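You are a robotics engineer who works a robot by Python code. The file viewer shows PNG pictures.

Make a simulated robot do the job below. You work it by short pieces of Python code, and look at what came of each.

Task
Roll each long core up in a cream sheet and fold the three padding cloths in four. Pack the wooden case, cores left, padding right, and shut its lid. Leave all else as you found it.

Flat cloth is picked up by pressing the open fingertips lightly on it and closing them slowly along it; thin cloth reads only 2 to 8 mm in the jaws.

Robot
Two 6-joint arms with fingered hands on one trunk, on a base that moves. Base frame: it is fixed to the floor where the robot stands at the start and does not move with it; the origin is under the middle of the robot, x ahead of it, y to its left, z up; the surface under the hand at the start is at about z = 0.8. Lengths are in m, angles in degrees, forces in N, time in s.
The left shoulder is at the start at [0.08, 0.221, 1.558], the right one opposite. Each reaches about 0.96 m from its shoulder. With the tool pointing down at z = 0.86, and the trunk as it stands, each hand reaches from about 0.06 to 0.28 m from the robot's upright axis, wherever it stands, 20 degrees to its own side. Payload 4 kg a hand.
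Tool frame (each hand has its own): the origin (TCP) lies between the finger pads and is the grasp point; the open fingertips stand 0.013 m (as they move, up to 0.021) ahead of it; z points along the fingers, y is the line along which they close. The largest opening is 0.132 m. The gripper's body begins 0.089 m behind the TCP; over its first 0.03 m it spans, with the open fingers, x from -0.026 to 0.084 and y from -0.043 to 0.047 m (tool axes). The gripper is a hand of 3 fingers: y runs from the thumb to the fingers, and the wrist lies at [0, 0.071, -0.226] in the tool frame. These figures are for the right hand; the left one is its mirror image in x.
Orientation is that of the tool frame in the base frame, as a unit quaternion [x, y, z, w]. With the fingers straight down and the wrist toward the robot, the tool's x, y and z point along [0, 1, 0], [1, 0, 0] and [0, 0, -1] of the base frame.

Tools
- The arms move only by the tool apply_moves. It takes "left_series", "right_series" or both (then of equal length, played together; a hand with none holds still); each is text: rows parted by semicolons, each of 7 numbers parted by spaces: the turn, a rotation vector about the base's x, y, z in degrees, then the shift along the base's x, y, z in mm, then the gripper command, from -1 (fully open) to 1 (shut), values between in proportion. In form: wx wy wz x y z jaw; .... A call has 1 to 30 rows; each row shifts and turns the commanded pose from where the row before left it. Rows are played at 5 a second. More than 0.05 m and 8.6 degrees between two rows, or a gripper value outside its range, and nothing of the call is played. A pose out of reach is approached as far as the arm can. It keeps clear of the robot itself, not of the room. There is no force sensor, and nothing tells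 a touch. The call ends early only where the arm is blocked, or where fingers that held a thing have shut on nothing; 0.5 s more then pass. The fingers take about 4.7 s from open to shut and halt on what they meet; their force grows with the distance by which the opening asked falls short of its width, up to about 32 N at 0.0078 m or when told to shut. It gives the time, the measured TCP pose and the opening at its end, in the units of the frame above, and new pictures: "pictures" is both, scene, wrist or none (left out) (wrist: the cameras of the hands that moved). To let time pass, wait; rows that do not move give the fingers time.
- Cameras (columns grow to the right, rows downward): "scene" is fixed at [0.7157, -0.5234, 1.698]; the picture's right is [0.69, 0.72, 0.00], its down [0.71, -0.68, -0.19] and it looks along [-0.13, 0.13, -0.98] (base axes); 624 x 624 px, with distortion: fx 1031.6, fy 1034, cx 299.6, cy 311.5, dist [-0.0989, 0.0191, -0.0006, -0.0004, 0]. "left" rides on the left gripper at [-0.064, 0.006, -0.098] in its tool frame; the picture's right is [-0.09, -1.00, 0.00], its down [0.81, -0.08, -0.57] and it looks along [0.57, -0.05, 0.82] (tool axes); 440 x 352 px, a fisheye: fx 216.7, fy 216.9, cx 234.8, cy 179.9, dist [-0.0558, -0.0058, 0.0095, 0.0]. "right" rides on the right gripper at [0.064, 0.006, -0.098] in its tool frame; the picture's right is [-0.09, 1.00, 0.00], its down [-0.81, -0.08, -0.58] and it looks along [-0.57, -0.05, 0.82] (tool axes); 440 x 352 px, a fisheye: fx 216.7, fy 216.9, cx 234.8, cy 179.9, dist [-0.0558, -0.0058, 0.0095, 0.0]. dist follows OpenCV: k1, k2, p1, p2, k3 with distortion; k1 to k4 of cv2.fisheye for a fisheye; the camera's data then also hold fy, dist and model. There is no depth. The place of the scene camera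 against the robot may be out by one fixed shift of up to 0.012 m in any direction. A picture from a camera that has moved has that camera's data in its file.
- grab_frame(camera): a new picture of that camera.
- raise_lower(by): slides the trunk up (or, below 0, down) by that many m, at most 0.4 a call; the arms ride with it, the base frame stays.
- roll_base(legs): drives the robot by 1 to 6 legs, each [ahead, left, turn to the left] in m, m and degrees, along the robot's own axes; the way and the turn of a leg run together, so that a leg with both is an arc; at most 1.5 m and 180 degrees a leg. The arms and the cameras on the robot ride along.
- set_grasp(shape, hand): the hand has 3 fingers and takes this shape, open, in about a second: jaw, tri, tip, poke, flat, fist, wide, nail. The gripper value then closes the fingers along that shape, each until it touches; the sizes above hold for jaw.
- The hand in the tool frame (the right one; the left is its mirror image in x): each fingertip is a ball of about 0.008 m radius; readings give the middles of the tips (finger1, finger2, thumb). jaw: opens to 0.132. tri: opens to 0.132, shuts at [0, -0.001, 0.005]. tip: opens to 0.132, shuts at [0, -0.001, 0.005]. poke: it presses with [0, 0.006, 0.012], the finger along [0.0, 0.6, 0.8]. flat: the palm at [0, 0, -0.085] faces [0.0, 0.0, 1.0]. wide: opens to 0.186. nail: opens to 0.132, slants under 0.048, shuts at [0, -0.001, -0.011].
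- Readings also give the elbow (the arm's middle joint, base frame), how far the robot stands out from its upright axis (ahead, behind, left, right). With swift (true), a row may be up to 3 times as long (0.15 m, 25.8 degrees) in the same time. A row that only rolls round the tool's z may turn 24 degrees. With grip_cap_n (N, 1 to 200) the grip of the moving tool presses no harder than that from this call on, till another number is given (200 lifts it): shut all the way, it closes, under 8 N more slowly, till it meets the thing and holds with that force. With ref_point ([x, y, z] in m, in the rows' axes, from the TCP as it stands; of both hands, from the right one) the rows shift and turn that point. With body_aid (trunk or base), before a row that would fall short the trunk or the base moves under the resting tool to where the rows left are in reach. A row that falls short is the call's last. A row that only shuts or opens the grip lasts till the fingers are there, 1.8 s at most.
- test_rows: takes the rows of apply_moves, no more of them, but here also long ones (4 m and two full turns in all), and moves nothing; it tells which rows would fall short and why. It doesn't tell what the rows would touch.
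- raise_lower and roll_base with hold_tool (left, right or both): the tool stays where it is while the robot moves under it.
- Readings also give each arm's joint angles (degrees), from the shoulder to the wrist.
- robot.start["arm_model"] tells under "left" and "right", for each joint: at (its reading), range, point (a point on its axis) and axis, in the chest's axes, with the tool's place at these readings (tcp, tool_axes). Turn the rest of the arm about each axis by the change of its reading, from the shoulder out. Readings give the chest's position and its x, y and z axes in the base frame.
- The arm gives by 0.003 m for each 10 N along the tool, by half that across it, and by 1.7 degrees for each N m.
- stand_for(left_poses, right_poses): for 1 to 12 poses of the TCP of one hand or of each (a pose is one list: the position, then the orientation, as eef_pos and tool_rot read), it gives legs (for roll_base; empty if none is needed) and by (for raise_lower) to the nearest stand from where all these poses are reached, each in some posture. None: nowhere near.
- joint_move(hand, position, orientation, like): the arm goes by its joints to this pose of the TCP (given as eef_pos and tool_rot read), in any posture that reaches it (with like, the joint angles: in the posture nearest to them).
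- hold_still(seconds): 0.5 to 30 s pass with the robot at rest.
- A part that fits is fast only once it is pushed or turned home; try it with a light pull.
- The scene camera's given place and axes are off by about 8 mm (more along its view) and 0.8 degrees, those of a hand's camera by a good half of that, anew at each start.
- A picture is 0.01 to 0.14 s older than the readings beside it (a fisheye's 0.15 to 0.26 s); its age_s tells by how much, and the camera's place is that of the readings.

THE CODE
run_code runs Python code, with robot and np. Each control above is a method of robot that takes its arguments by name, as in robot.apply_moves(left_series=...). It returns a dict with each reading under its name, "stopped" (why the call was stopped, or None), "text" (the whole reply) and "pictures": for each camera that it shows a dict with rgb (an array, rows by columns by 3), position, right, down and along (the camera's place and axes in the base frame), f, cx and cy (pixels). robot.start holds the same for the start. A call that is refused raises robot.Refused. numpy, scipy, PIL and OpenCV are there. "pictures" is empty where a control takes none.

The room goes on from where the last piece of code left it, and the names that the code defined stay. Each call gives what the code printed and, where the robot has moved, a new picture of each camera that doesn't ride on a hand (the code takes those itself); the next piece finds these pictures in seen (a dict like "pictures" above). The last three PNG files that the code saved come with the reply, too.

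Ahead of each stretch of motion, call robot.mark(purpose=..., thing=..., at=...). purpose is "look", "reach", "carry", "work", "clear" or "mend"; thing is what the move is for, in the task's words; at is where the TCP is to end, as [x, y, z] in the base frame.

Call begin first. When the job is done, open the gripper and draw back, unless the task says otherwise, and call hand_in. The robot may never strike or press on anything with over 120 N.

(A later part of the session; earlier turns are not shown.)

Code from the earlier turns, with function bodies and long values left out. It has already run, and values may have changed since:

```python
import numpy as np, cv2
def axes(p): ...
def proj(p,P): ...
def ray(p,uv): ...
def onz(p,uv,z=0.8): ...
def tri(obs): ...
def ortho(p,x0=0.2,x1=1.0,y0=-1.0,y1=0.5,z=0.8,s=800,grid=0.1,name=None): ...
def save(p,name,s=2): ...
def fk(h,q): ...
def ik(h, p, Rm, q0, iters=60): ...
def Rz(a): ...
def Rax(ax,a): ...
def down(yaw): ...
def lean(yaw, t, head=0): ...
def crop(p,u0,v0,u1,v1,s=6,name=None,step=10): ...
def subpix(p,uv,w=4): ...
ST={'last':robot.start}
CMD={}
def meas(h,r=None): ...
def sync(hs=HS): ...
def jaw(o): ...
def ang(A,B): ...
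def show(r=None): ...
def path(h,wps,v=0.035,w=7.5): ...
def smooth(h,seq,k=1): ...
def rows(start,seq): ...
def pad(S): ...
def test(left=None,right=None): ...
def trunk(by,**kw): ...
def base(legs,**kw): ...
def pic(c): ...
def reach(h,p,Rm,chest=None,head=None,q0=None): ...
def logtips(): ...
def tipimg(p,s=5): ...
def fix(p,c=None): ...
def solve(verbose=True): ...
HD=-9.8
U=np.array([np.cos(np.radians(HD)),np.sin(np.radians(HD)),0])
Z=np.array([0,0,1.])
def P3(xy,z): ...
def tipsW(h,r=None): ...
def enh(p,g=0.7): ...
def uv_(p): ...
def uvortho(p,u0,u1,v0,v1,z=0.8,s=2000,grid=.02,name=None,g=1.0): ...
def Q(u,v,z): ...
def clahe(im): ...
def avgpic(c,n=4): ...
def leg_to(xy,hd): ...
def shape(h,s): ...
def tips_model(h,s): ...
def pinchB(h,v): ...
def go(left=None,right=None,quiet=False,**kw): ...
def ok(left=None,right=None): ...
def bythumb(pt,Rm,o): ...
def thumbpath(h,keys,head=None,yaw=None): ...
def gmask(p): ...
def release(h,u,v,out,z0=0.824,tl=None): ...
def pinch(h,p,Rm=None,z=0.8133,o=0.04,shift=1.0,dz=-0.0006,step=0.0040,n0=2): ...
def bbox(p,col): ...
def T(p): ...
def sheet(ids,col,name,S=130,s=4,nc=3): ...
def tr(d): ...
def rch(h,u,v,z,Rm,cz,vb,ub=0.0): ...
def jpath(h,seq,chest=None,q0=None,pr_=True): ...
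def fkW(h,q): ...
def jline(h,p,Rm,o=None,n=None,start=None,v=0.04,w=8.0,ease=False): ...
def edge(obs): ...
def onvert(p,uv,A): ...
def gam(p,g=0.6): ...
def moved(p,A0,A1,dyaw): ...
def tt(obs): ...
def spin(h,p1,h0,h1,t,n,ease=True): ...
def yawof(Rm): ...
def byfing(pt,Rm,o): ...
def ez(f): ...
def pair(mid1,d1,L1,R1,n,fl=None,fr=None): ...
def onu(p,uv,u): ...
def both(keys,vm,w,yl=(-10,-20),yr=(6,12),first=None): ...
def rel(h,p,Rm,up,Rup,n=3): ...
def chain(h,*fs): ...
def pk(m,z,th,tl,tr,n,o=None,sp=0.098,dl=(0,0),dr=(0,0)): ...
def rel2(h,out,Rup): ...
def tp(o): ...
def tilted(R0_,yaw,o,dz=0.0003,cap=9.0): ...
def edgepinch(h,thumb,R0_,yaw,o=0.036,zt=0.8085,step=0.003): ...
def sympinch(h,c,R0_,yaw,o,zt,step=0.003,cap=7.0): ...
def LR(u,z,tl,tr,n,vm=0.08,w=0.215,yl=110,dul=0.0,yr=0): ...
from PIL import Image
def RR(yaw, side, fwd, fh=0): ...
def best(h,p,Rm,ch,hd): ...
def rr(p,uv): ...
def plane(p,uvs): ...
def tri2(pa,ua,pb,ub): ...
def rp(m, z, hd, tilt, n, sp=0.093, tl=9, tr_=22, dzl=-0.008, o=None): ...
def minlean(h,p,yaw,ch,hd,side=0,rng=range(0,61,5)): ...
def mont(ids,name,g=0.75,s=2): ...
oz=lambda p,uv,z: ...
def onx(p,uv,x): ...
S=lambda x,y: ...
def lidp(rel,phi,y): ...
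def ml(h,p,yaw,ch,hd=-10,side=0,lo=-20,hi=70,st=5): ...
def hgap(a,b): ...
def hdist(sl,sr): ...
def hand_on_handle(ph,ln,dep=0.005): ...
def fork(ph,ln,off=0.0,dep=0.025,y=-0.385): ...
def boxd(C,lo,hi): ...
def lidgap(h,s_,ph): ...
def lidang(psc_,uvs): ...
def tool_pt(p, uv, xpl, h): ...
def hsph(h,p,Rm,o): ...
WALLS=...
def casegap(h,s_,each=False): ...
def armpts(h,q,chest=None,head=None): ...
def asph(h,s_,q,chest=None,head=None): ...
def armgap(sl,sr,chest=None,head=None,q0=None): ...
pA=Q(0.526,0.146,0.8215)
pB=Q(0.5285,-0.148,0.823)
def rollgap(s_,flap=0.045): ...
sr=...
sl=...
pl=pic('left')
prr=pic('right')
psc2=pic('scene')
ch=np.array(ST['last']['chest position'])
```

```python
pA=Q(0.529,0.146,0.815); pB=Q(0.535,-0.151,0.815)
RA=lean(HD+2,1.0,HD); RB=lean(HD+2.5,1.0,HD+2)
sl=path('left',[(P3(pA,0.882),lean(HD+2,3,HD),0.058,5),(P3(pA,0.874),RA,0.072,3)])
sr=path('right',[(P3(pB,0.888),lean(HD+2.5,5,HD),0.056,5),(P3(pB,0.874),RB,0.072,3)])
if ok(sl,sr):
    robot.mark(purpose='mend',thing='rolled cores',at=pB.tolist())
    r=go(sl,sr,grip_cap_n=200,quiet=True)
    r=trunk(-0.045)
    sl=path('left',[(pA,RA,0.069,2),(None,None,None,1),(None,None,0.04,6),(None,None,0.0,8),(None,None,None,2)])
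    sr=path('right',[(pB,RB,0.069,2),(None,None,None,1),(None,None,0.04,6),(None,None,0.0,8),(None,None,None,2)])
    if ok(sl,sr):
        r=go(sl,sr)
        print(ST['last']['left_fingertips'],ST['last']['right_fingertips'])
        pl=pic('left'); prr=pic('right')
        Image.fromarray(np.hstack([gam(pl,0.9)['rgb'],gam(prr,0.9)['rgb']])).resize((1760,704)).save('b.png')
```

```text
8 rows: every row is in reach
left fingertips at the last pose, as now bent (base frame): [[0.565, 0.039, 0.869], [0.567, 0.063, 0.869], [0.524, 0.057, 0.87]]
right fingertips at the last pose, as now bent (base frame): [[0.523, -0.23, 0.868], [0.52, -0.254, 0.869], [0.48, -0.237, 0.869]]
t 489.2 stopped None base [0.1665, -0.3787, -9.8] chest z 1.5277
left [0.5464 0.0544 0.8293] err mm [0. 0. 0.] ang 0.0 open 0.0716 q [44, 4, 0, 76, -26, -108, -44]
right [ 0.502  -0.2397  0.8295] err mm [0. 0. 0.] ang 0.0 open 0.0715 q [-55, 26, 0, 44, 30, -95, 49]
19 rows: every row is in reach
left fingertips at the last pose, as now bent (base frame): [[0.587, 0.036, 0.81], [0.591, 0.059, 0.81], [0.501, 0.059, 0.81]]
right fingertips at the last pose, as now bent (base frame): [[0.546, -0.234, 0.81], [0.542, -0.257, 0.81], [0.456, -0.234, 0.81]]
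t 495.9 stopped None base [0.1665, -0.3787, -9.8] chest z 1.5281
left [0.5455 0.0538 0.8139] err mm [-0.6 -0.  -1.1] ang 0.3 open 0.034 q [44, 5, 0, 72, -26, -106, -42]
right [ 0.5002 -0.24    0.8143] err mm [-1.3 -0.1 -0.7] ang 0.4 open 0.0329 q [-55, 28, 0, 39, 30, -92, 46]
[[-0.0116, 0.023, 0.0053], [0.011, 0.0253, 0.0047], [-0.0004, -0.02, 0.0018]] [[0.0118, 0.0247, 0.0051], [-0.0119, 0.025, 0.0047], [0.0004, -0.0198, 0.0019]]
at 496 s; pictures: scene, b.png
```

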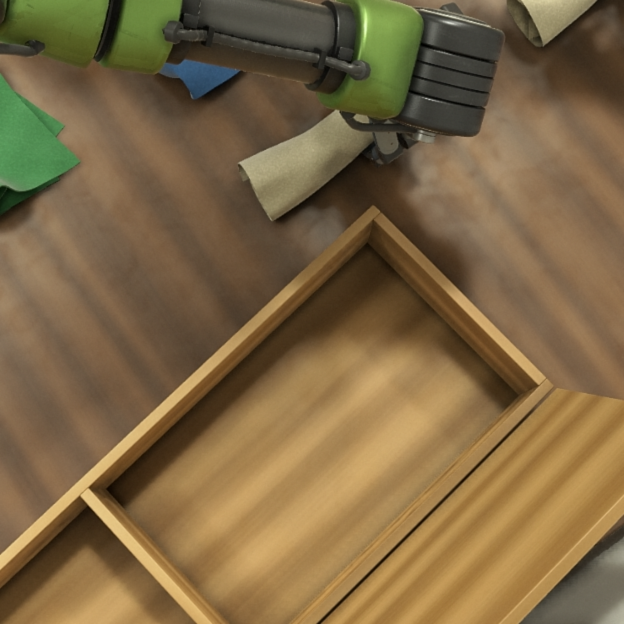

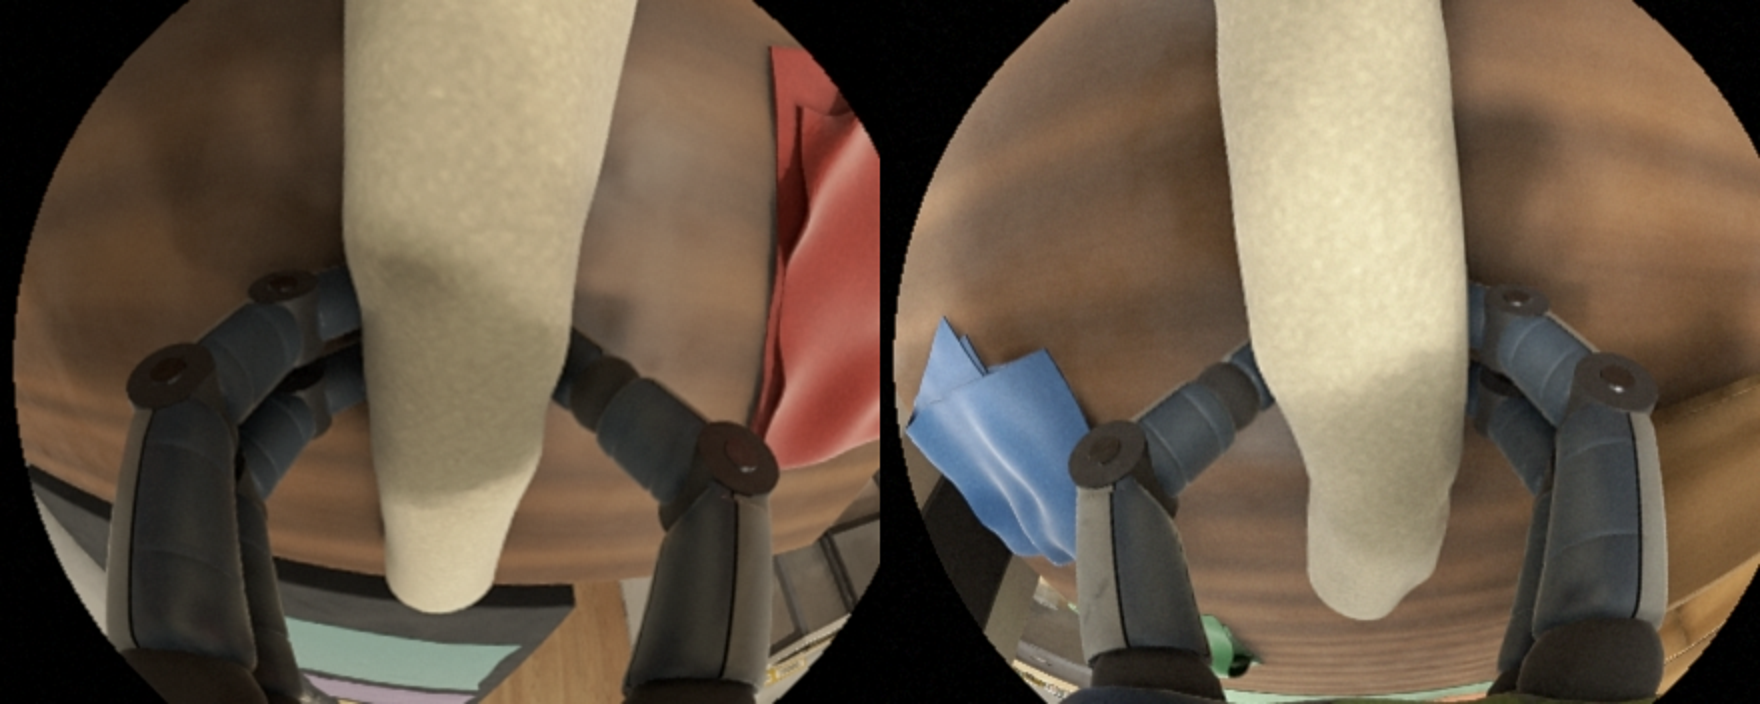

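```python
sl=path('left',[(pA+0.012*Z,None,None,3),(pA+0.042*Z,lean(HD+2,4,HD),None,3)])
sr=path('right',[(pB+0.012*Z,None,None,3),(pB+0.042*Z,lean(HD+2.5,4,HD),None,3)])
if ok(sl,sr):
    robot.mark(purpose='carry',thing='rolled cores',at=[0.728,-0.476,0.828])
    r=go(sl,sr)
    print(ST['last']['left_fingertips'],ST['last']['right_fingertips'])
    pl=pic('left'); prr=pic('right')
    Image.fromarray(np.hstack([gam(pl,0.9)['rgb'],gam(prr,0.9)['rgb']])).resize((1760,704)).save('b.png')
```

```text
6 rows: every row is in reach
left fingertips at the last pose, as now bent (base frame): [[0.568, 0.038, 0.853], [0.572, 0.062, 0.853], [0.525, 0.056, 0.853]]
right fingertips at the last pose, as now bent (base frame): [[0.526, -0.231, 0.854], [0.524, -0.255, 0.854], [0.481, -0.238, 0.853]]
t 498.7 stopped None base [0.1665, -0.3787, -9.8] chest z 1.5281
left [0.5456 0.0535 0.8573] err mm [-0.5 -0.3  0.3] ang 0.4 open 0.0334 q [45, 2, 0, 84, -26, -112, -47]
right [ 0.5006 -0.2394  0.8565] err mm [-0.9  0.5 -0.5] ang 0.2 open 0.0196 q [-57, 22, 0, 57, 29, -100, 54]
[[-0.012, 0.0235, 0.0042], [0.011, 0.0253, 0.0047], [-0.0004, -0.02, 0.0018]] [[0.0122, 0.0178, 0.0038], [-0.0127, 0.007, 0.0016], [0.0001, -0.007, -0.0007]]
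at 500 s; pictures: scene, b.png
```

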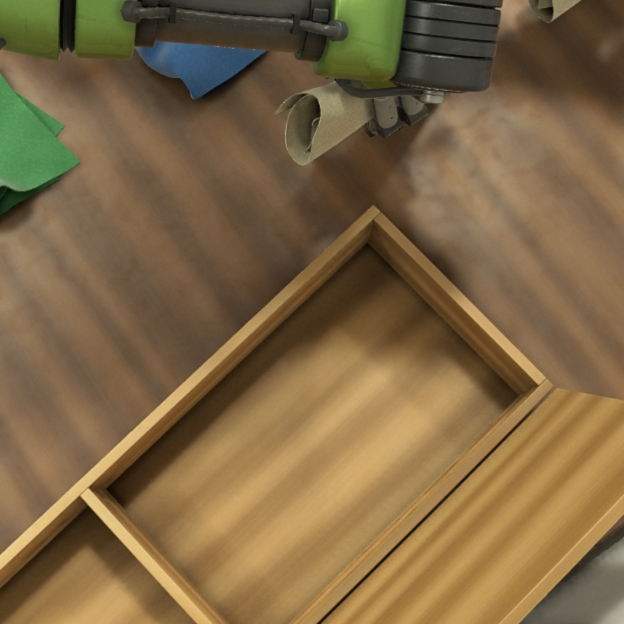

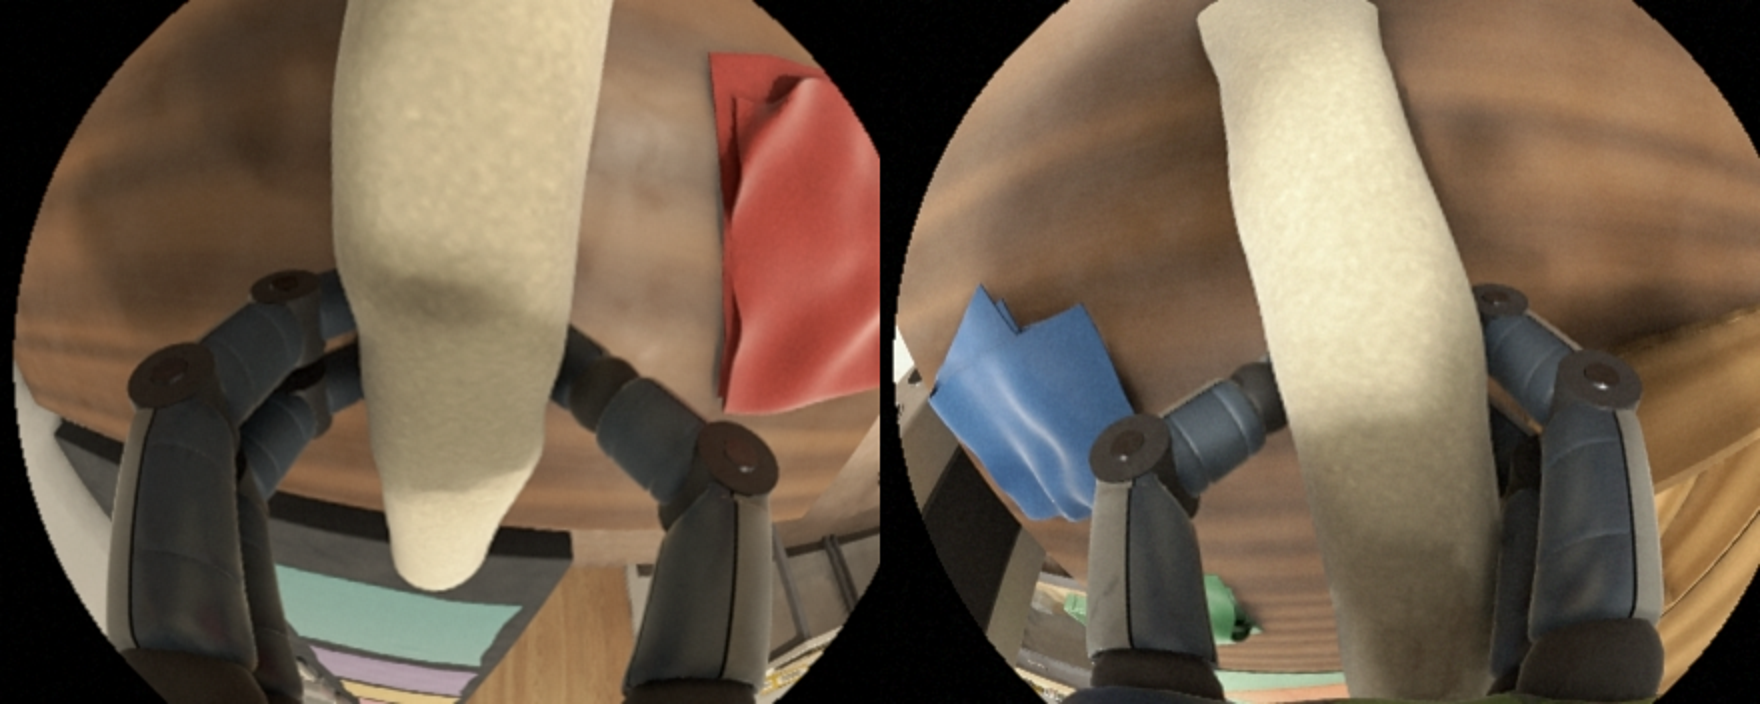

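```python
psc2=pic('scene')
_=crop(gam(psc2,0.7),250,50,450,190,s=6,name='c.png')
_=crop(gam(psc2,0.7),500,0,624,60,s=8,name='d.png')
c_=np.asarray(fix(psc2)['position'])
for z_ in (0.88,0.9,0.92,0.94): print(z_,T(oz(psc2,(303,130),z_)).round(3))
for z_ in (0.81,0.825,0.84): print(z_,[T(oz(prr,uv,z_)).round(3).tolist() for uv in [(159,8),(248,4)]])
print(T(np.array(ST['last']['right_eef_pos'])))
```

```text
0.88 [ 0.54  -0.219  0.88 ]
0.9 [ 0.546 -0.224  0.9  ]
0.92 [ 0.552 -0.228  0.92 ]
0.94 [ 0.559 -0.232  0.94 ]
0.81 [[0.493, -0.048, 0.81], [0.55, -0.053, 0.81]]
0.825 [[0.496, -0.052, 0.825], [0.548, -0.056, 0.825]]
0.84 [[0.5, -0.056, 0.84], [0.546, -0.06, 0.84]]
[ 0.53404335 -0.15069978  0.8565    ]
at 504 s; pictures: c.png, d.png
```

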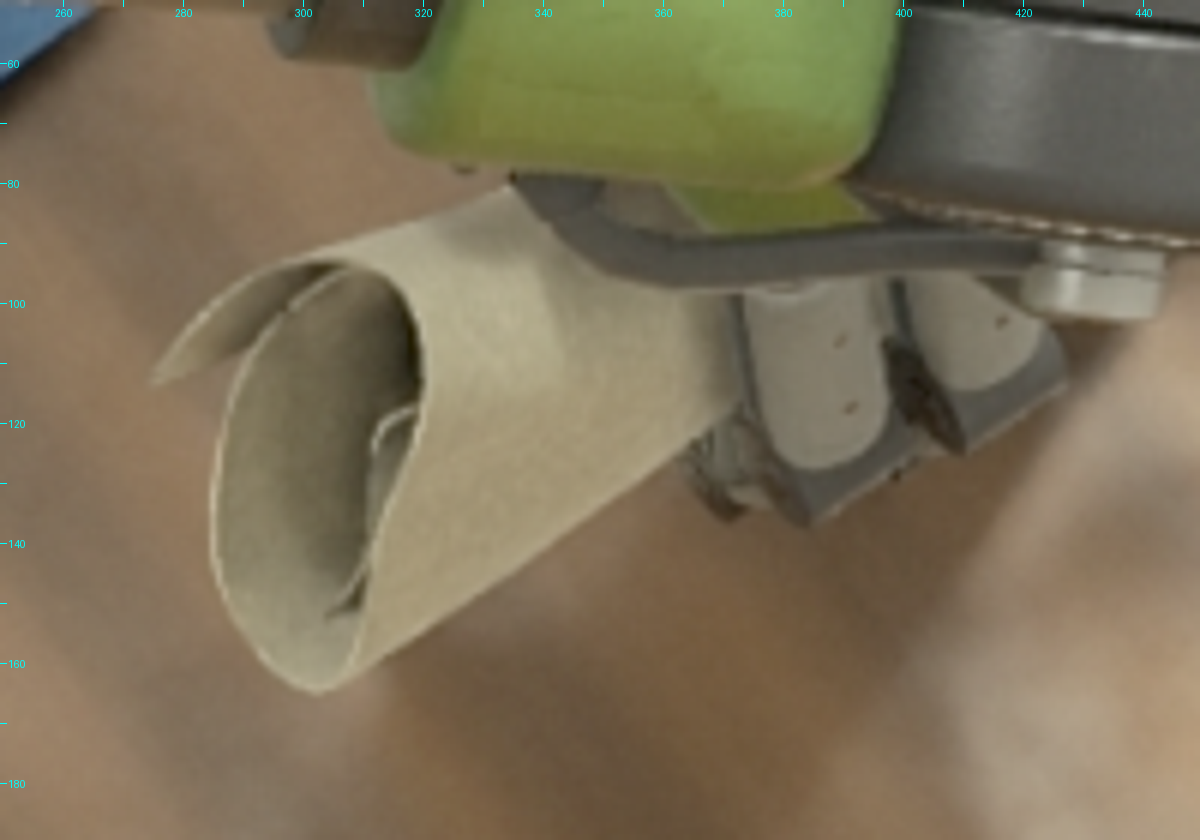

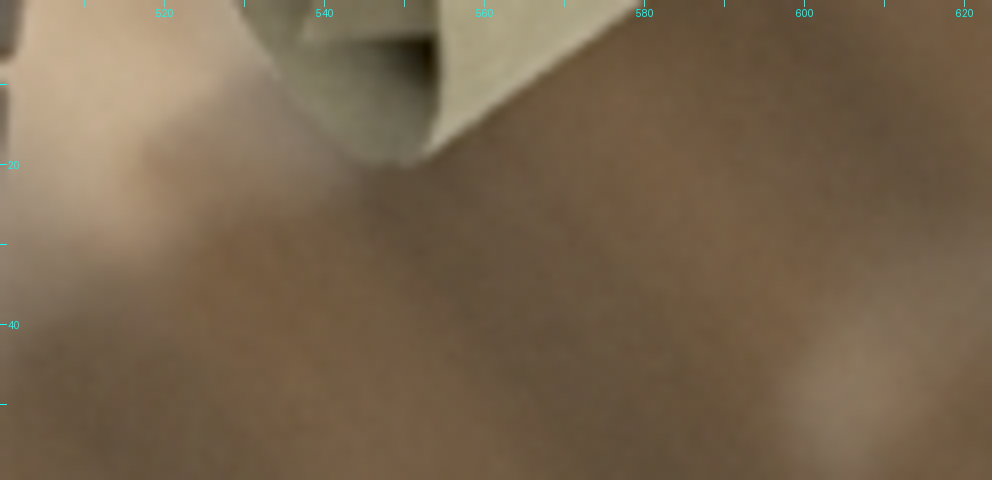

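```python
r0=robot.grab_frame(camera='left'); print(r0['text'][:600] if 'text' in r0 else r0.keys())
pl2=pic('left')
Image.fromarray(np.hstack([gam(pl,0.8)['rgb'],gam(pl2,0.8)['rgb']])).resize((1760,704)).save('b.png')
for z_ in (0.83,0.85,0.87): print(z_,T(oz(psc2,(545,8),z_)).round(3),T(oz(pl2,(217,293),z_)).round(3))
```

```text
taken
0.83 [0.549 0.043 0.83 ] [0.527 0.358 0.83 ]
0.85 [0.555 0.033 0.85 ] [0.527 0.314 0.85 ]
0.87 [0.561 0.023 0.87 ] [0.528 0.27  0.87 ]
at 509 s; pictures: b.png
```

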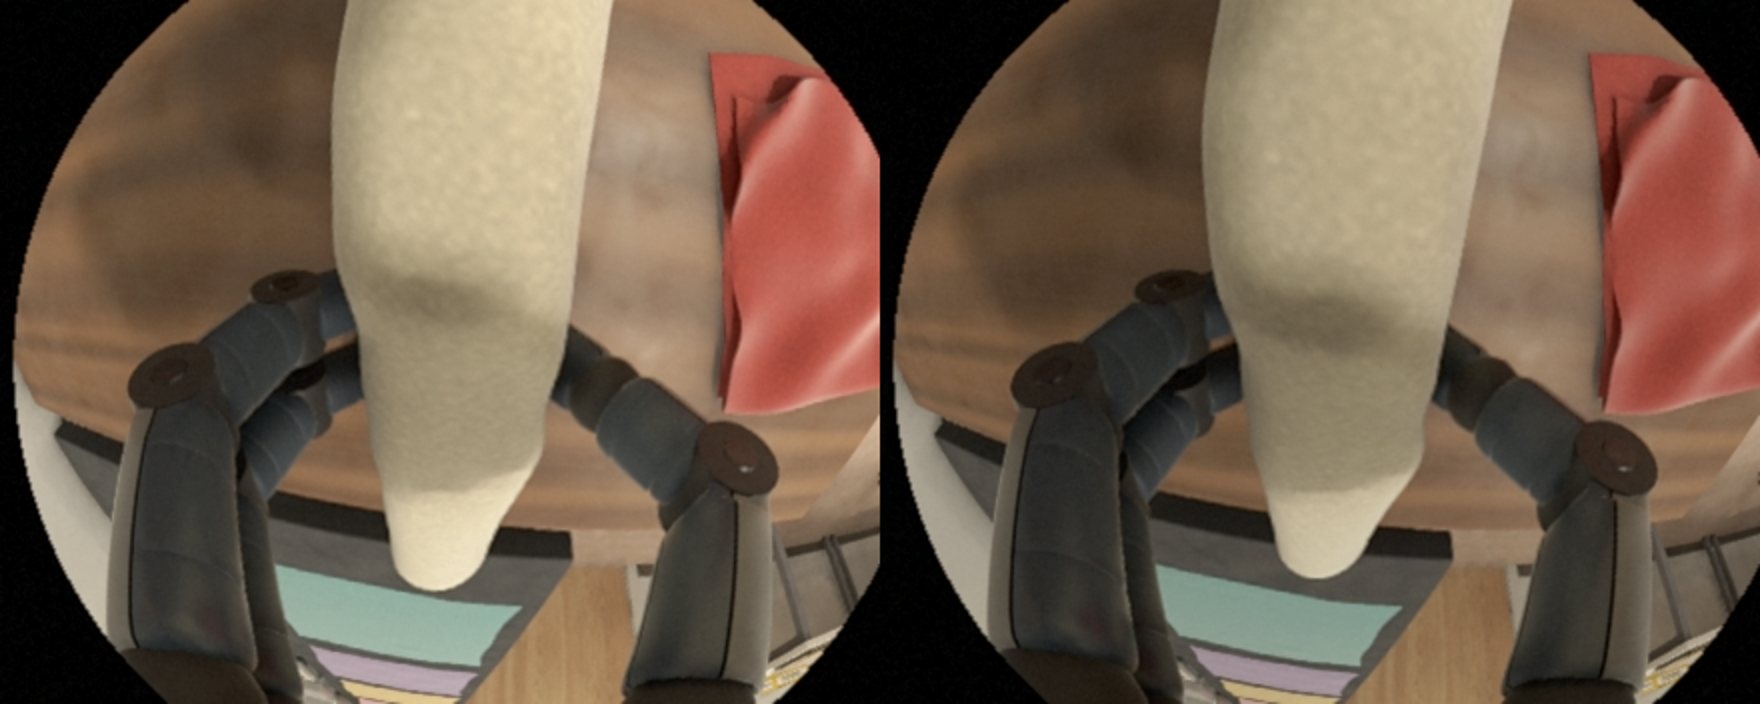

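```python
ch=np.array(ST['last']['chest position'])
pr0=CMD['right'][0]; RB0=lean(HD+2.5,2,HD)
pBd=Q(0.522,-0.165,0.8205)
CMD['right'][2]=0.0
sr=path('right',[(Q(0.534,-0.160,0.838),RB0,0.0,2),(pBd,None,0.0,3),(None,None,0.022,2),(None,None,0.072,9),(pBd+0.06*Z,lean(HD+2.5,7,HD),0.074,3),(Q(0.52,-0.27,0.94),lean(HD,26,HD),0.07,4),(Q(0.50,-0.52,0.97),lean(HD-8,42,HD-5),0.05,7)])
sr=sr[:16]+smooth('right',sr,1)[16:]
pl0=CMD['left'][0]
wl=[(Q(0.60,0.135,0.88),lean(HD+4,9,HD),None,8),(Q(0.70,0.09,0.905),lean(HD+7,12,HD+7),None,10),(Q(0.735,-0.03,0.945),lean(HD+9,19,HD+9),None,5),(np.array([0.70,-0.31,0.955]),RR(0,0,23),None,5),(np.array([0.715,-0.455,0.95]),RR(0,0,20),None,5),(np.array([0.727,-0.476,0.915]),RR(0,0,17),None,2),(np.array([0.731,-0.476,0.885]),RR(0,0,16),None,2)]
sl=smooth('left',path('left',wl),1)
_=jpath('left',sl[::3]); _=jpath('right',sr[::3])
print(armgap(sl,sr)); print(np.round([rollgap(s_) for s_ in sl],3)); print(np.round([casegap('left',(s_[0],s_[1],0.03)) for s_ in sl],3)); print(np.round([casegap('right',s_) for s_ in sr],3))
print(ml('left',(0.724,-0.476,0.83),0,ch,lo=0,st=2))
```

```text
[0.538 0.145 0.86 ] [43, 2, 0, 84, -24, -112, -45] 0.000
[0.564 0.14  0.868] [41, 4, 0, 83, -22, -113, -42] 0.000
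[0.591 0.136 0.877] [39, 6, 0, 83, -19, -114, -40] 0.000
[0.62  0.126 0.885] [36, 7, 0, 82, -17, -115, -35] 0.002
[0.65  0.112 0.893] [33, 9, 0, 81, -15, -115, -31] 0.009
[0.68  0.099 0.9  ] [29, 12, 0, 79, -12, -115, -26] 0.014
[0.707 0.066 0.913] [24, 12, 0, 81, -9, -115, -19] 0.023
[ 0.728 -0.006  0.937] [15, 8, 0, 90, -3, -115, -8] 0.038
[ 0.738 -0.093  0.949] [4, 6, 0, 95, 2, -115, 6] 0.035
[ 0.744 -0.186  0.954] [-9, 6, 0, 95, 6, -115, 21] 0.017
[ 0.766 -0.271  0.952] [-19, 14, 0, 85, 10, -115, 32] 0.001
[ 0.79  -0.336  0.932] [-24, 23, 0, 68, 12, -109, 36] 0.000
[ 0.801 -0.345  0.885] [-24, 30, 0, 49, 13, -99, 34] 0.000
[ 0.534 -0.156  0.847] [-55, 22, 0, 53, 29, -99, 51] 0.000
[ 0.526 -0.163  0.826] [-55, 23, 0, 49, 30, -96, 49] 0.000
[ 0.522 -0.165  0.82 ] [-55, 22, 0, 49, 30, -95, 49] 0.000
[ 0.522 -0.165  0.82 ] [-55, 22, 0, 49, 30, -95, 49] 0.000
[ 0.522 -0.165  0.82 ] [-55, 22, 0, 49, 30, -95, 49] 0.000
[ 0.522 -0.165  0.82 ] [-55, 22, 0, 49, 30, -95, 49] 0.000
[ 0.522 -0.172  0.879] [-57, 15, 0, 71, 27, -105, 57] 0.000
[ 0.52  -0.244  0.925] [-58, -1, 0, 99, 17, -107, 61] 0.000
[ 0.514 -0.341  0.949] [-55, -17, 0, 117, 9, -104, 59] 0.000
[ 0.506 -0.449  0.961] [-45, -34, 0, 128, 3, -95, 50] 0.000
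[0.109 0.116 0.115 0.114 0.114 0.112 0.111 0.109 0.106 0.102 0.099 0.096
 0.092 0.089 0.086 0.083 0.067 0.052 0.043 0.04  0.048 0.059 0.07  0.091
 0.109 0.129 0.15  0.172 0.194 0.217 0.207 0.198 0.191 0.189 0.191 0.193
 0.195]
[0.217 0.213 0.209 0.205 0.201 0.198 0.195 0.192 0.186 0.18  0.174 0.168
 0.162 0.155 0.149 0.143 0.137 0.126 0.106 0.082 0.06  0.041 0.026 0.021
 0.023 0.025 0.027 0.028 0.028 0.027 0.027 0.026 0.02  0.011 0.005 0.005
 0.005]
[0.044 0.047 0.049 0.052 0.054 0.057 0.06  0.062 0.065 0.067 0.069 0.072
 0.074 0.077 0.079 0.081 0.084 0.088 0.094 0.101 0.109 0.116 0.122 0.12
 0.098 0.077 0.059 0.051 0.054 0.067 0.064 0.061 0.056 0.047 0.037 0.025
 0.016]
[0.033 0.024 0.018 0.012 0.006 0.006 0.006 0.006 0.006 0.006 0.005 0.005
 0.005 0.005 0.005 0.005 0.024 0.042 0.051 0.054 0.063 0.078 0.094 0.106
 0.114 0.118 0.122 0.126 0.13  0.135]
14
at 509 s; pictures: none, as the robot has not moved
```

```python
wl=[(Q(0.60,0.145,0.88),lean(HD+4,12,HD),None,9),(Q(0.70,0.11,0.90),lean(HD+7,18,HD+7),None,11),(Q(0.735,-0.03,0.94),lean(HD+9,30,HD+9),None,5),(np.array([0.70,-0.31,0.952]),RR(0,0,30),None,5),(np.array([0.715,-0.455,0.948]),RR(0,0,23),None,5),(np.array([0.727,-0.476,0.915]),RR(0,0,18),None,2),(np.array([0.731,-0.476,0.885]),RR(0,0,16),None,2)]
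sl=smooth('left',path('left',wl),1)
e=max(x[1] for x in jpath('left',sl,pr_=False)); g=armgap(sl,sr); print(e,g)
if e<1e-3 and g.min()>0.03 and ok(sl[:30],sr[:30]):
    robot.mark(purpose='carry',thing='rolled core A (and setting roll B back)',at=[0.724,-0.476,0.83])
    r=go(sl,sr)
    print(ST['last']['left_fingertips'])
    pl=pic('left'); prr=pic('right')
    Image.fromarray(np.hstack([gam(pl,0.8)['rgb'],gam(prr,0.8)['rgb']])).resize((1760,704)).save('b.png')
```

```text
0.00014340551013250694 [0.11  0.117 0.117 0.116 0.117 0.116 0.116 0.115 0.114 0.113 0.11  0.108
 0.105 0.103 0.1   0.097 0.083 0.07  0.065 0.065 0.071 0.077 0.087 0.105
 0.125 0.146 0.169 0.192 0.215 0.238 0.226 0.216 0.205 0.195 0.188 0.186
 0.189 0.192 0.195]
30 rows: every row is in reach
left fingertips at the last pose, as now bent (base frame): [[0.722, -0.322, 0.959], [0.725, -0.298, 0.959], [0.685, -0.31, 0.939]]
right fingertips at the last pose, as now bent (base frame): [[0.422, -0.591, 0.98], [0.405, -0.611, 0.973], [0.397, -0.596, 0.965]]
t 523.7 stopped None base [0.1665, -0.3787, -9.8] chest z 1.5282
left [ 0.7293 -0.4769  0.8844] err mm [-1.7 -0.9 -0.6] ang 0.4 open 0.0317 q [-24, 28, 0, 52, 13, -101, 34]
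right [ 0.4029 -0.5982  0.9697] err mm [-1.3 -0.7 -0.3] ang 0.4 open 0.0504 q [-30, -45, 0, 133, 0, -85, 37]
[[-0.0123, 0.0227, 0.0048], [0.0125, 0.0244, 0.0058], [0.0002, -0.02, 0.0017]]
at 525 s; pictures: scene, b.png
```

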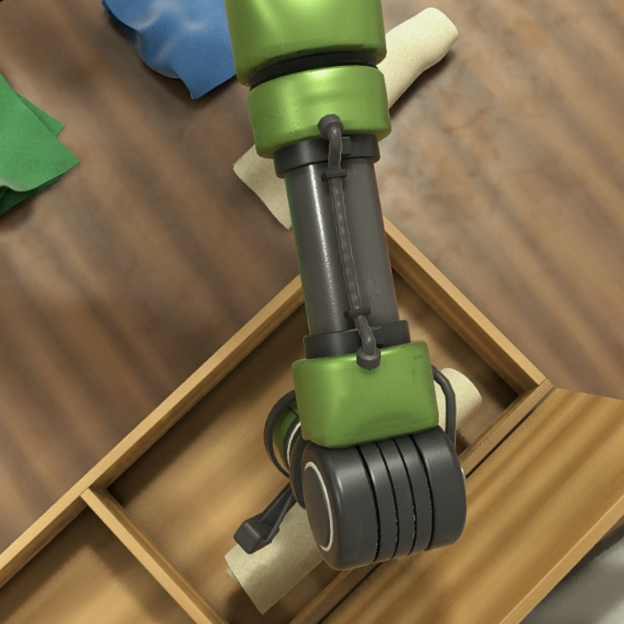

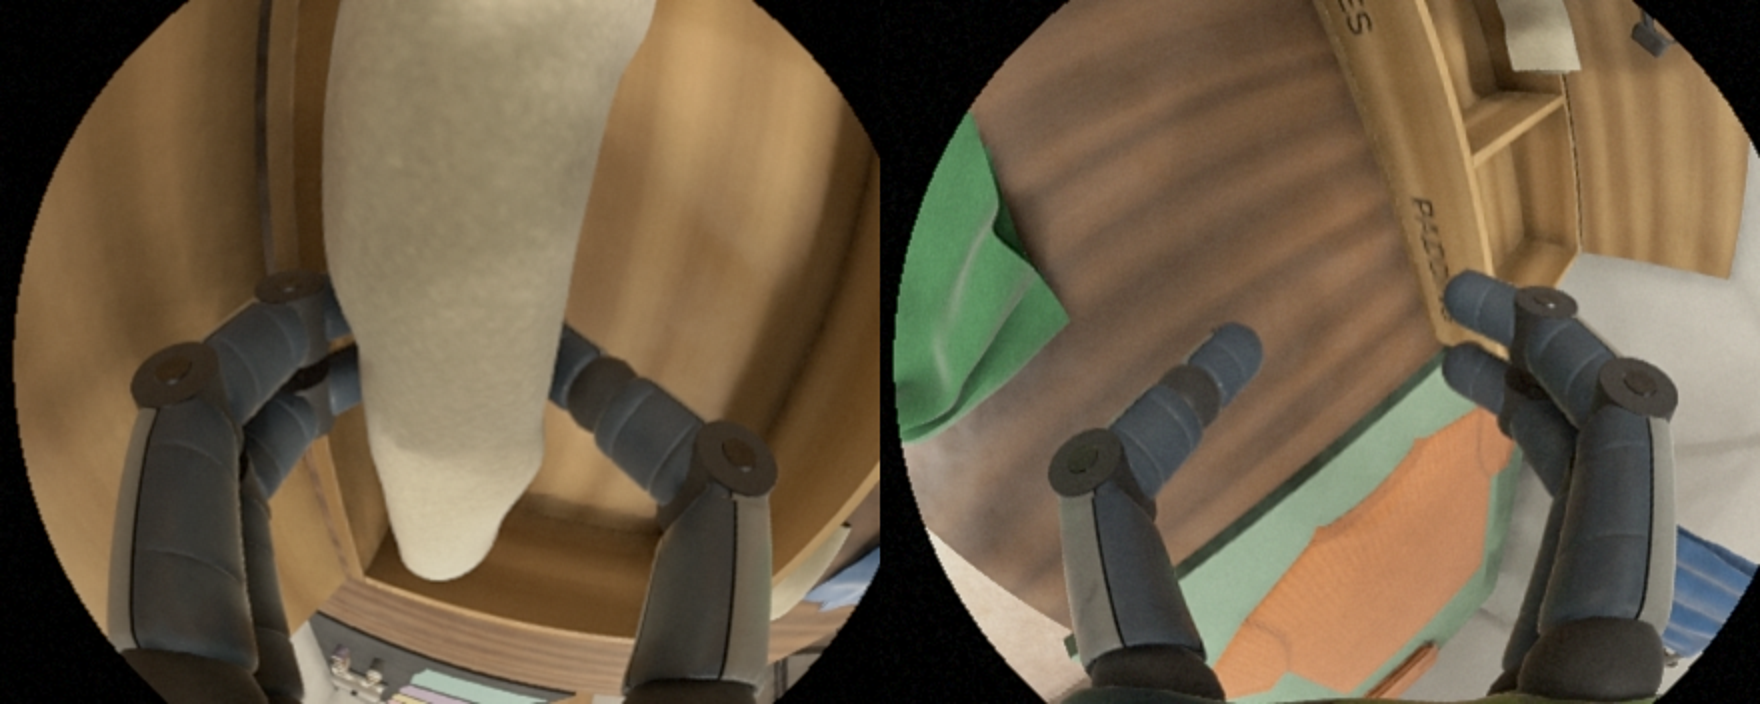

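```python
CMD['left'][2]=0.0
R15=RR(0,0,15)
sl=path('left',[(np.array([0.733,-0.476,0.86]),R15,0.0,2),(np.array([0.722,-0.476,0.8305]),None,0.0,3),(None,None,0.03,2),(np.array([0.722,-0.476,0.832]),None,0.058,7),(None,None,None,1),(np.array([0.719,-0.476,0.865]),RR(0,0,16),0.06,3),(np.array([0.70,-0.46,0.945]),RR(0,0,24),0.066,3)])
print(np.round([casegap('left',(s_[0],s_[1],max(s_[2],0.029))) for s_ in sl],3))
if ok(sl,None):
    robot.mark(purpose='carry',thing='rolled core A',at=[0.722,-0.476,0.831])
    r=go(sl[:5],None,quiet=True)
    robot.mark(purpose='clear',thing='rolled core A',at=sl[-1][0].tolist())
    r=go(sl[5:],None)
    pl=pic('left')
    Image.fromarray(gam(pl,0.8)['rgb']).resize((880,704)).save('b.png')
```

```text
[ 0.012  0.006  0.009  0.011  0.002  0.002  0.002  0.001  0.001  0.001
  0.     0.    -0.    -0.001 -0.001  0.004  0.006  0.01   0.025  0.044
  0.057]
21 rows: every row is in reach
left fingertips at the last pose, as now bent (base frame): [[0.721, -0.473, 0.95], [0.723, -0.449, 0.95], [0.682, -0.461, 0.935]]
t 535.9 stopped None base [0.1665, -0.3787, -9.8] chest z 1.5282
left [ 0.6991 -0.4607  0.9446] err mm [-0.9 -0.7 -0.4] ang 0.4 open 0.0652 q [-26, 16, 0, 81, 10, -110, 38]
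right [ 0.4028 -0.5981  0.9697] err mm [-1.4 -0.6 -0.3] ang 0.4 open 0.0504 q [-30, -45, 0, 133, 0, -85, 37]
at 536 s; pictures: scene, b.png
```

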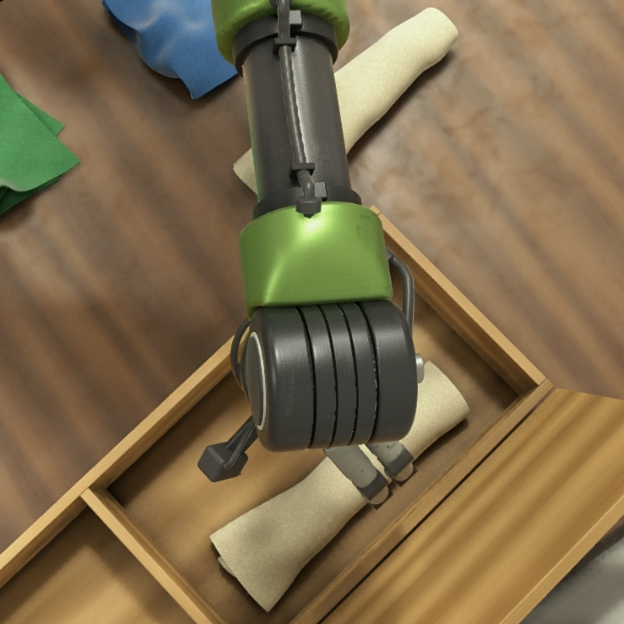

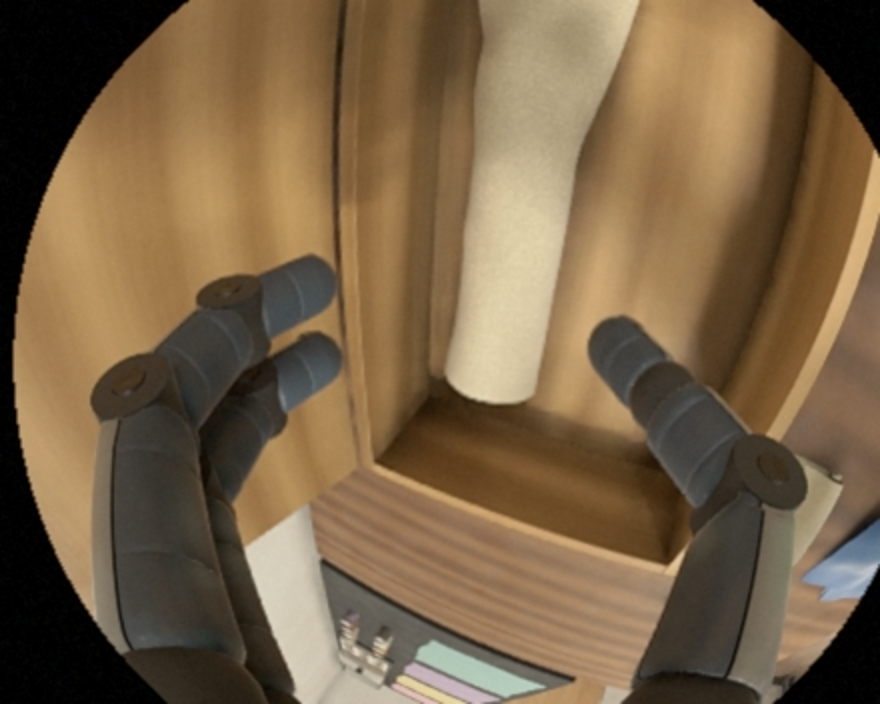

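```python
psc2=pic('scene'); _=uvortho(psc2,0.44,0.62,-0.33,0.02,z=0.826,s=2600,name='a.png')
_=ortho(fix(psc2),0.57,0.80,-0.66,-0.30,z=0.833,s=2400,grid=0.02,name='c.png')
print([T(oz(psc2,uv,0.822)).round(3).tolist() for uv in [(234,168),(287,227),(431,8),(458,38)]])
ch=np.array(ST['last']['chest position'])
print([(z_,ml('left',Q(0.525,-0.16,z_),HD+8,ch,lo=-4,st=2)) for z_ in (0.8205,0.86,0.9,0.94)],[(z_,ml('left',(0.665,-0.476,z_),0,ch,lo=-4,st=2)) for z_ in (0.83,0.86,0.9,0.94)])
print([(z_,ml('right',Q(0.525,-0.16,z_),HD+8,ch,lo=-4,st=2)) for z_ in (0.8205,0.86,0.9,0.94)],[(z_,ml('right',(0.665,-0.476,z_),0,ch,lo=-4,st=2)) for z_ in (0.83,0.86,0.9,0.94)])
```

```text
[[0.517, -0.278, 0.822], [0.589, -0.269, 0.822], [0.489, -0.042, 0.822], [0.527, -0.039, 0.822]]
[(0.8205, 4), (0.86, 10), (0.9, 16), (0.94, 22)] [(0.83, 2), (0.86, -4), (0.9, -4), (0.94, 14)]
[(0.8205, -4), (0.86, -4), (0.9, -4), (0.94, 8)] [(0.83, 2), (0.86, -4), (0.9, 12), (0.94, 22)]
at 536 s; pictures: a.png, c.png
```

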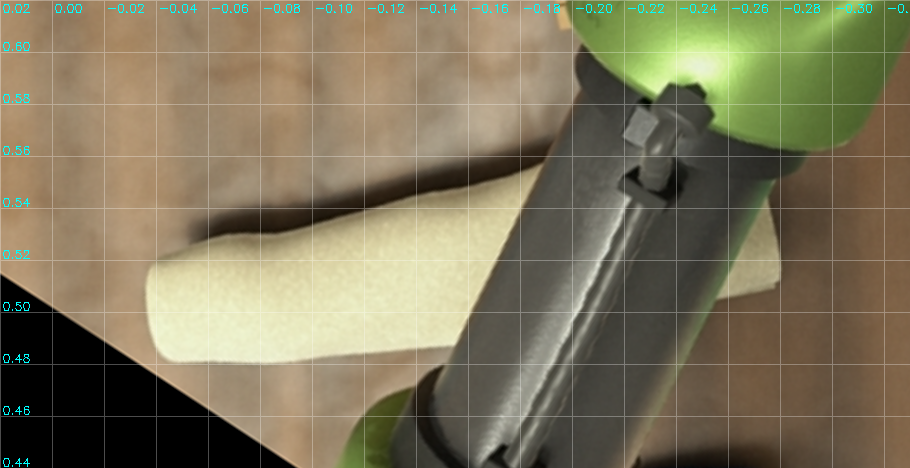

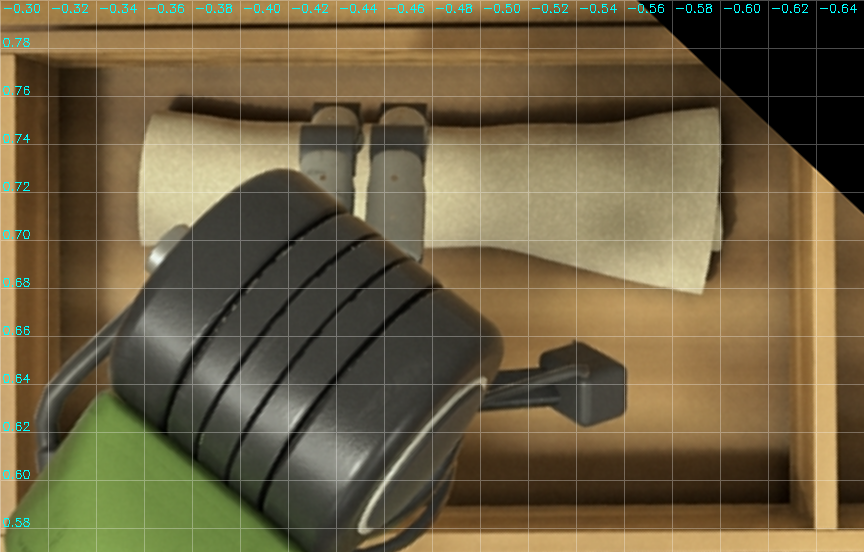

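```python
pB=Q(0.517,-0.148,0.8205); RB=lean(HD+10,5,HD+10)
sl=smooth('left',path('left',[(Q(0.64,-0.25,0.955),lean(HD+10,27,HD+10),0.075,4),(Q(0.525,-0.155,0.925),lean(HD+10,24,HD+10),0.084,4),(P3(pB,0.885)-0.008*U,lean(HD+10,16,HD+10),0.084,2)]),1)
e=max(x[1] for x in jpath('left',sl,pr_=False)); print(e,armgap(sl,None).min(),min(casegap('left',s_) for s_ in sl))
if e<1e-3 and ok(sl,None):
    robot.mark(purpose='reach',thing='rolled core B',at=pB.tolist())
    r=go(sl,None)
    pl=pic('left'); psc2=pic('scene')
    Image.fromarray(gam(pl,0.9)['rgb']).resize((880,704)).save('b.png')
    _=uvortho(pl,0.44,0.62,-0.33,0.02,z=0.824,s=2600,name='c.png')
    _=uvortho(psc2,0.44,0.62,-0.33,0.02,z=0.824,s=2600,name='d.png')
```

```text
1.715984142627959e-05 0.161 0.03916456948524965
10 rows: every row is in reach
left fingertips at the last pose, as now bent (base frame): [[0.516, -0.245, 0.891], [0.517, -0.221, 0.891], [0.436, -0.233, 0.87]]
t 539.4 stopped None base [0.1665, -0.3787, -9.8] chest z 1.5282
left [ 0.4763 -0.2331  0.8845] err mm [-0.1 -0.6 -0.5] ang 0.3 open 0.0839 q [-6, -26, 0, 114, 7, -111, 17]
right [ 0.4018 -0.5974  0.9701] err mm [-2.4  0.1  0.1] ang 0.4 open 0.0504 q [-30, -45, 0, 133, 0, -85, 37]
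at 539 s; pictures: scene, b.png, c.png, d.png
```

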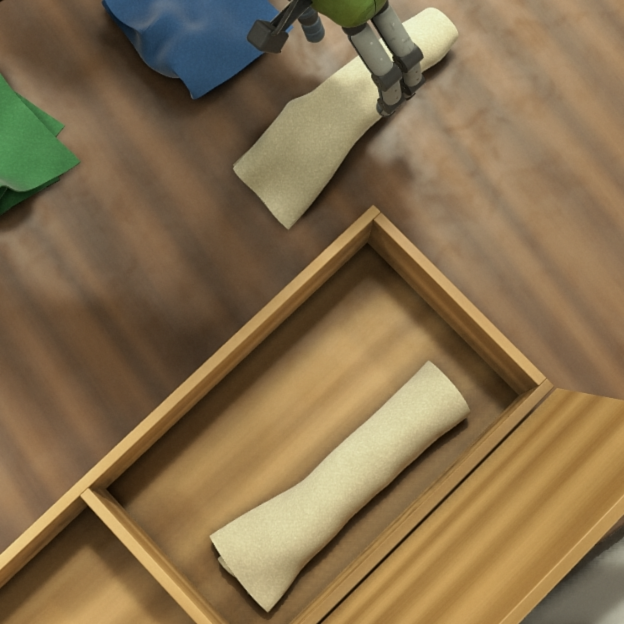

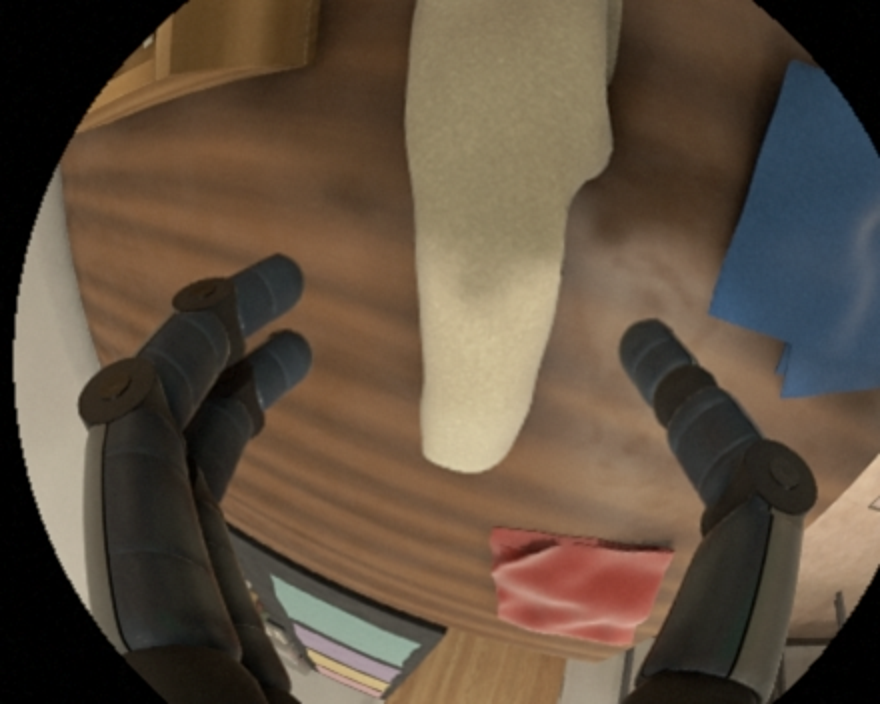

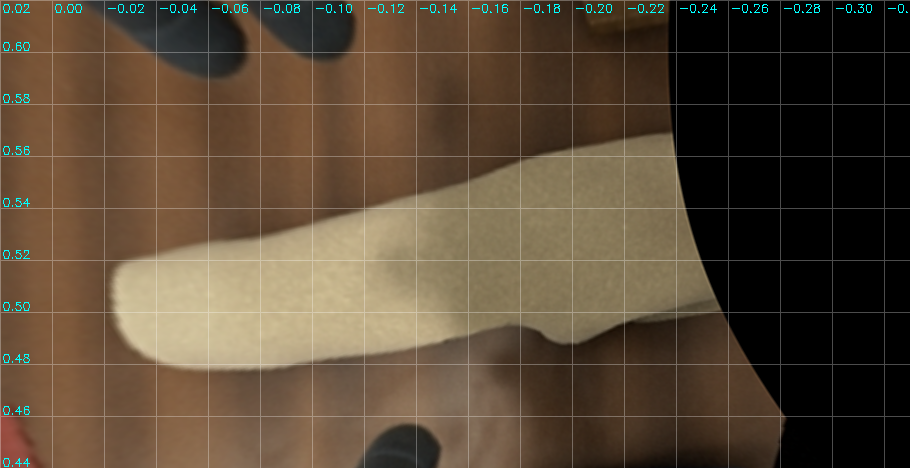

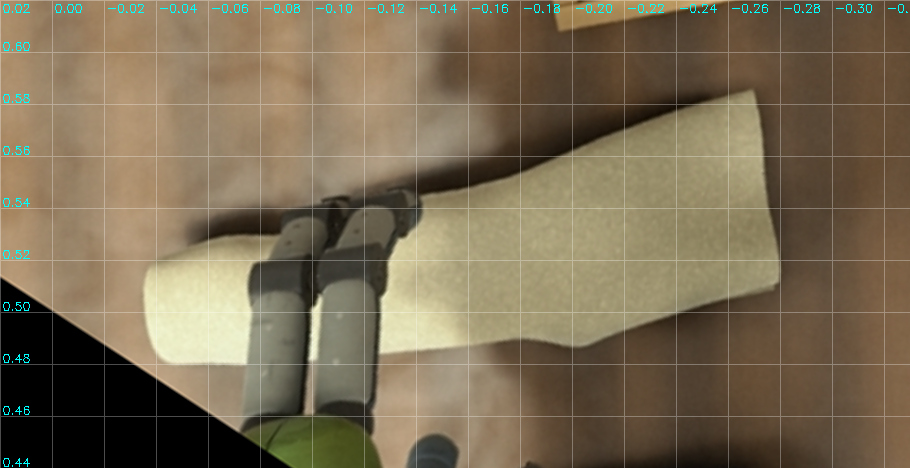

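```python
pB=Q(0.517,-0.143,0.820); RB=lean(HD+10,4.5,HD+10)
sl=path('left',[(P3(pB,0.85)-0.002*U,lean(HD+10,9.5,HD+10),0.082,2),(pB,RB,0.076,3),(None,None,0.04,7),(None,None,0.0,8),(None,None,None,1)])
e=max(x[1] for x in jpath('left',sl,pr_=False)); print(e)
if e<1e-3 and ok(sl,None):
    r=go(sl,None); print(ST['last']['left_fingertips'])
    if not r['bad'] and ST['last']['left_opening']>0.025:
        robot.mark(purpose='carry',thing='rolled core B',at=[0.662,-0.476,0.83])
        sl=path('left',[(pB+0.012*Z,lean(HD+10,7,HD+10),None,3),(pB+0.045*Z,lean(HD+10,12,HD+10),None,3)])
        r=go(sl,None); print(ST['last']['left_fingertips'])
    pl=pic('left')
    Image.fromarray(gam(pl,0.9)['rgb']).resize((880,704)).save('b.png')
```

```text
4.102054070043621e-06
21 rows: every row is in reach
left fingertips at the last pose, as now bent (base frame): [[0.534, -0.241, 0.819], [0.535, -0.217, 0.819], [0.434, -0.23, 0.812]]
t 545.4 stopped None base [0.1665, -0.3787, -9.8] chest z 1.5282
left [ 0.4846 -0.2293  0.8207] err mm [-0.5 -0.4  0.7] ang 0.4 open 0.0371 q [-2, -16, 0, 94, 7, -113, 12]
right [ 0.4017 -0.5975  0.9701] err mm [-2.5  0.   0.1] ang 0.4 open 0.0504 q [-30, -45, 0, 133, 0, -85, 37]
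[[-0.0117, 0.0267, 0.0047], [0.0122, 0.0251, 0.0041], [0.0003, -0.0239, 0.0028]]
t 547.5 stopped None base [0.1665, -0.3787, -9.8] chest z 1.5281
left [ 0.4851 -0.2294  0.8632] err mm [-0.  -0.5 -1.8] ang 0.6 open 0.0361 q [-3, -22, 0, 107, 7, -113, 14]
right [ 0.4021 -0.5973  0.9701] err mm [-2.1  0.2  0.1] ang 0.4 open 0.0504 q [-30, -45, 0, 133, 0, -85, 37]
[[-0.0118, 0.0262, 0.0051], [0.0118, 0.0241, 0.0053], [-0.0003, -0.0229, 0.0022]]
at 548 s; pictures: scene, b.png
```

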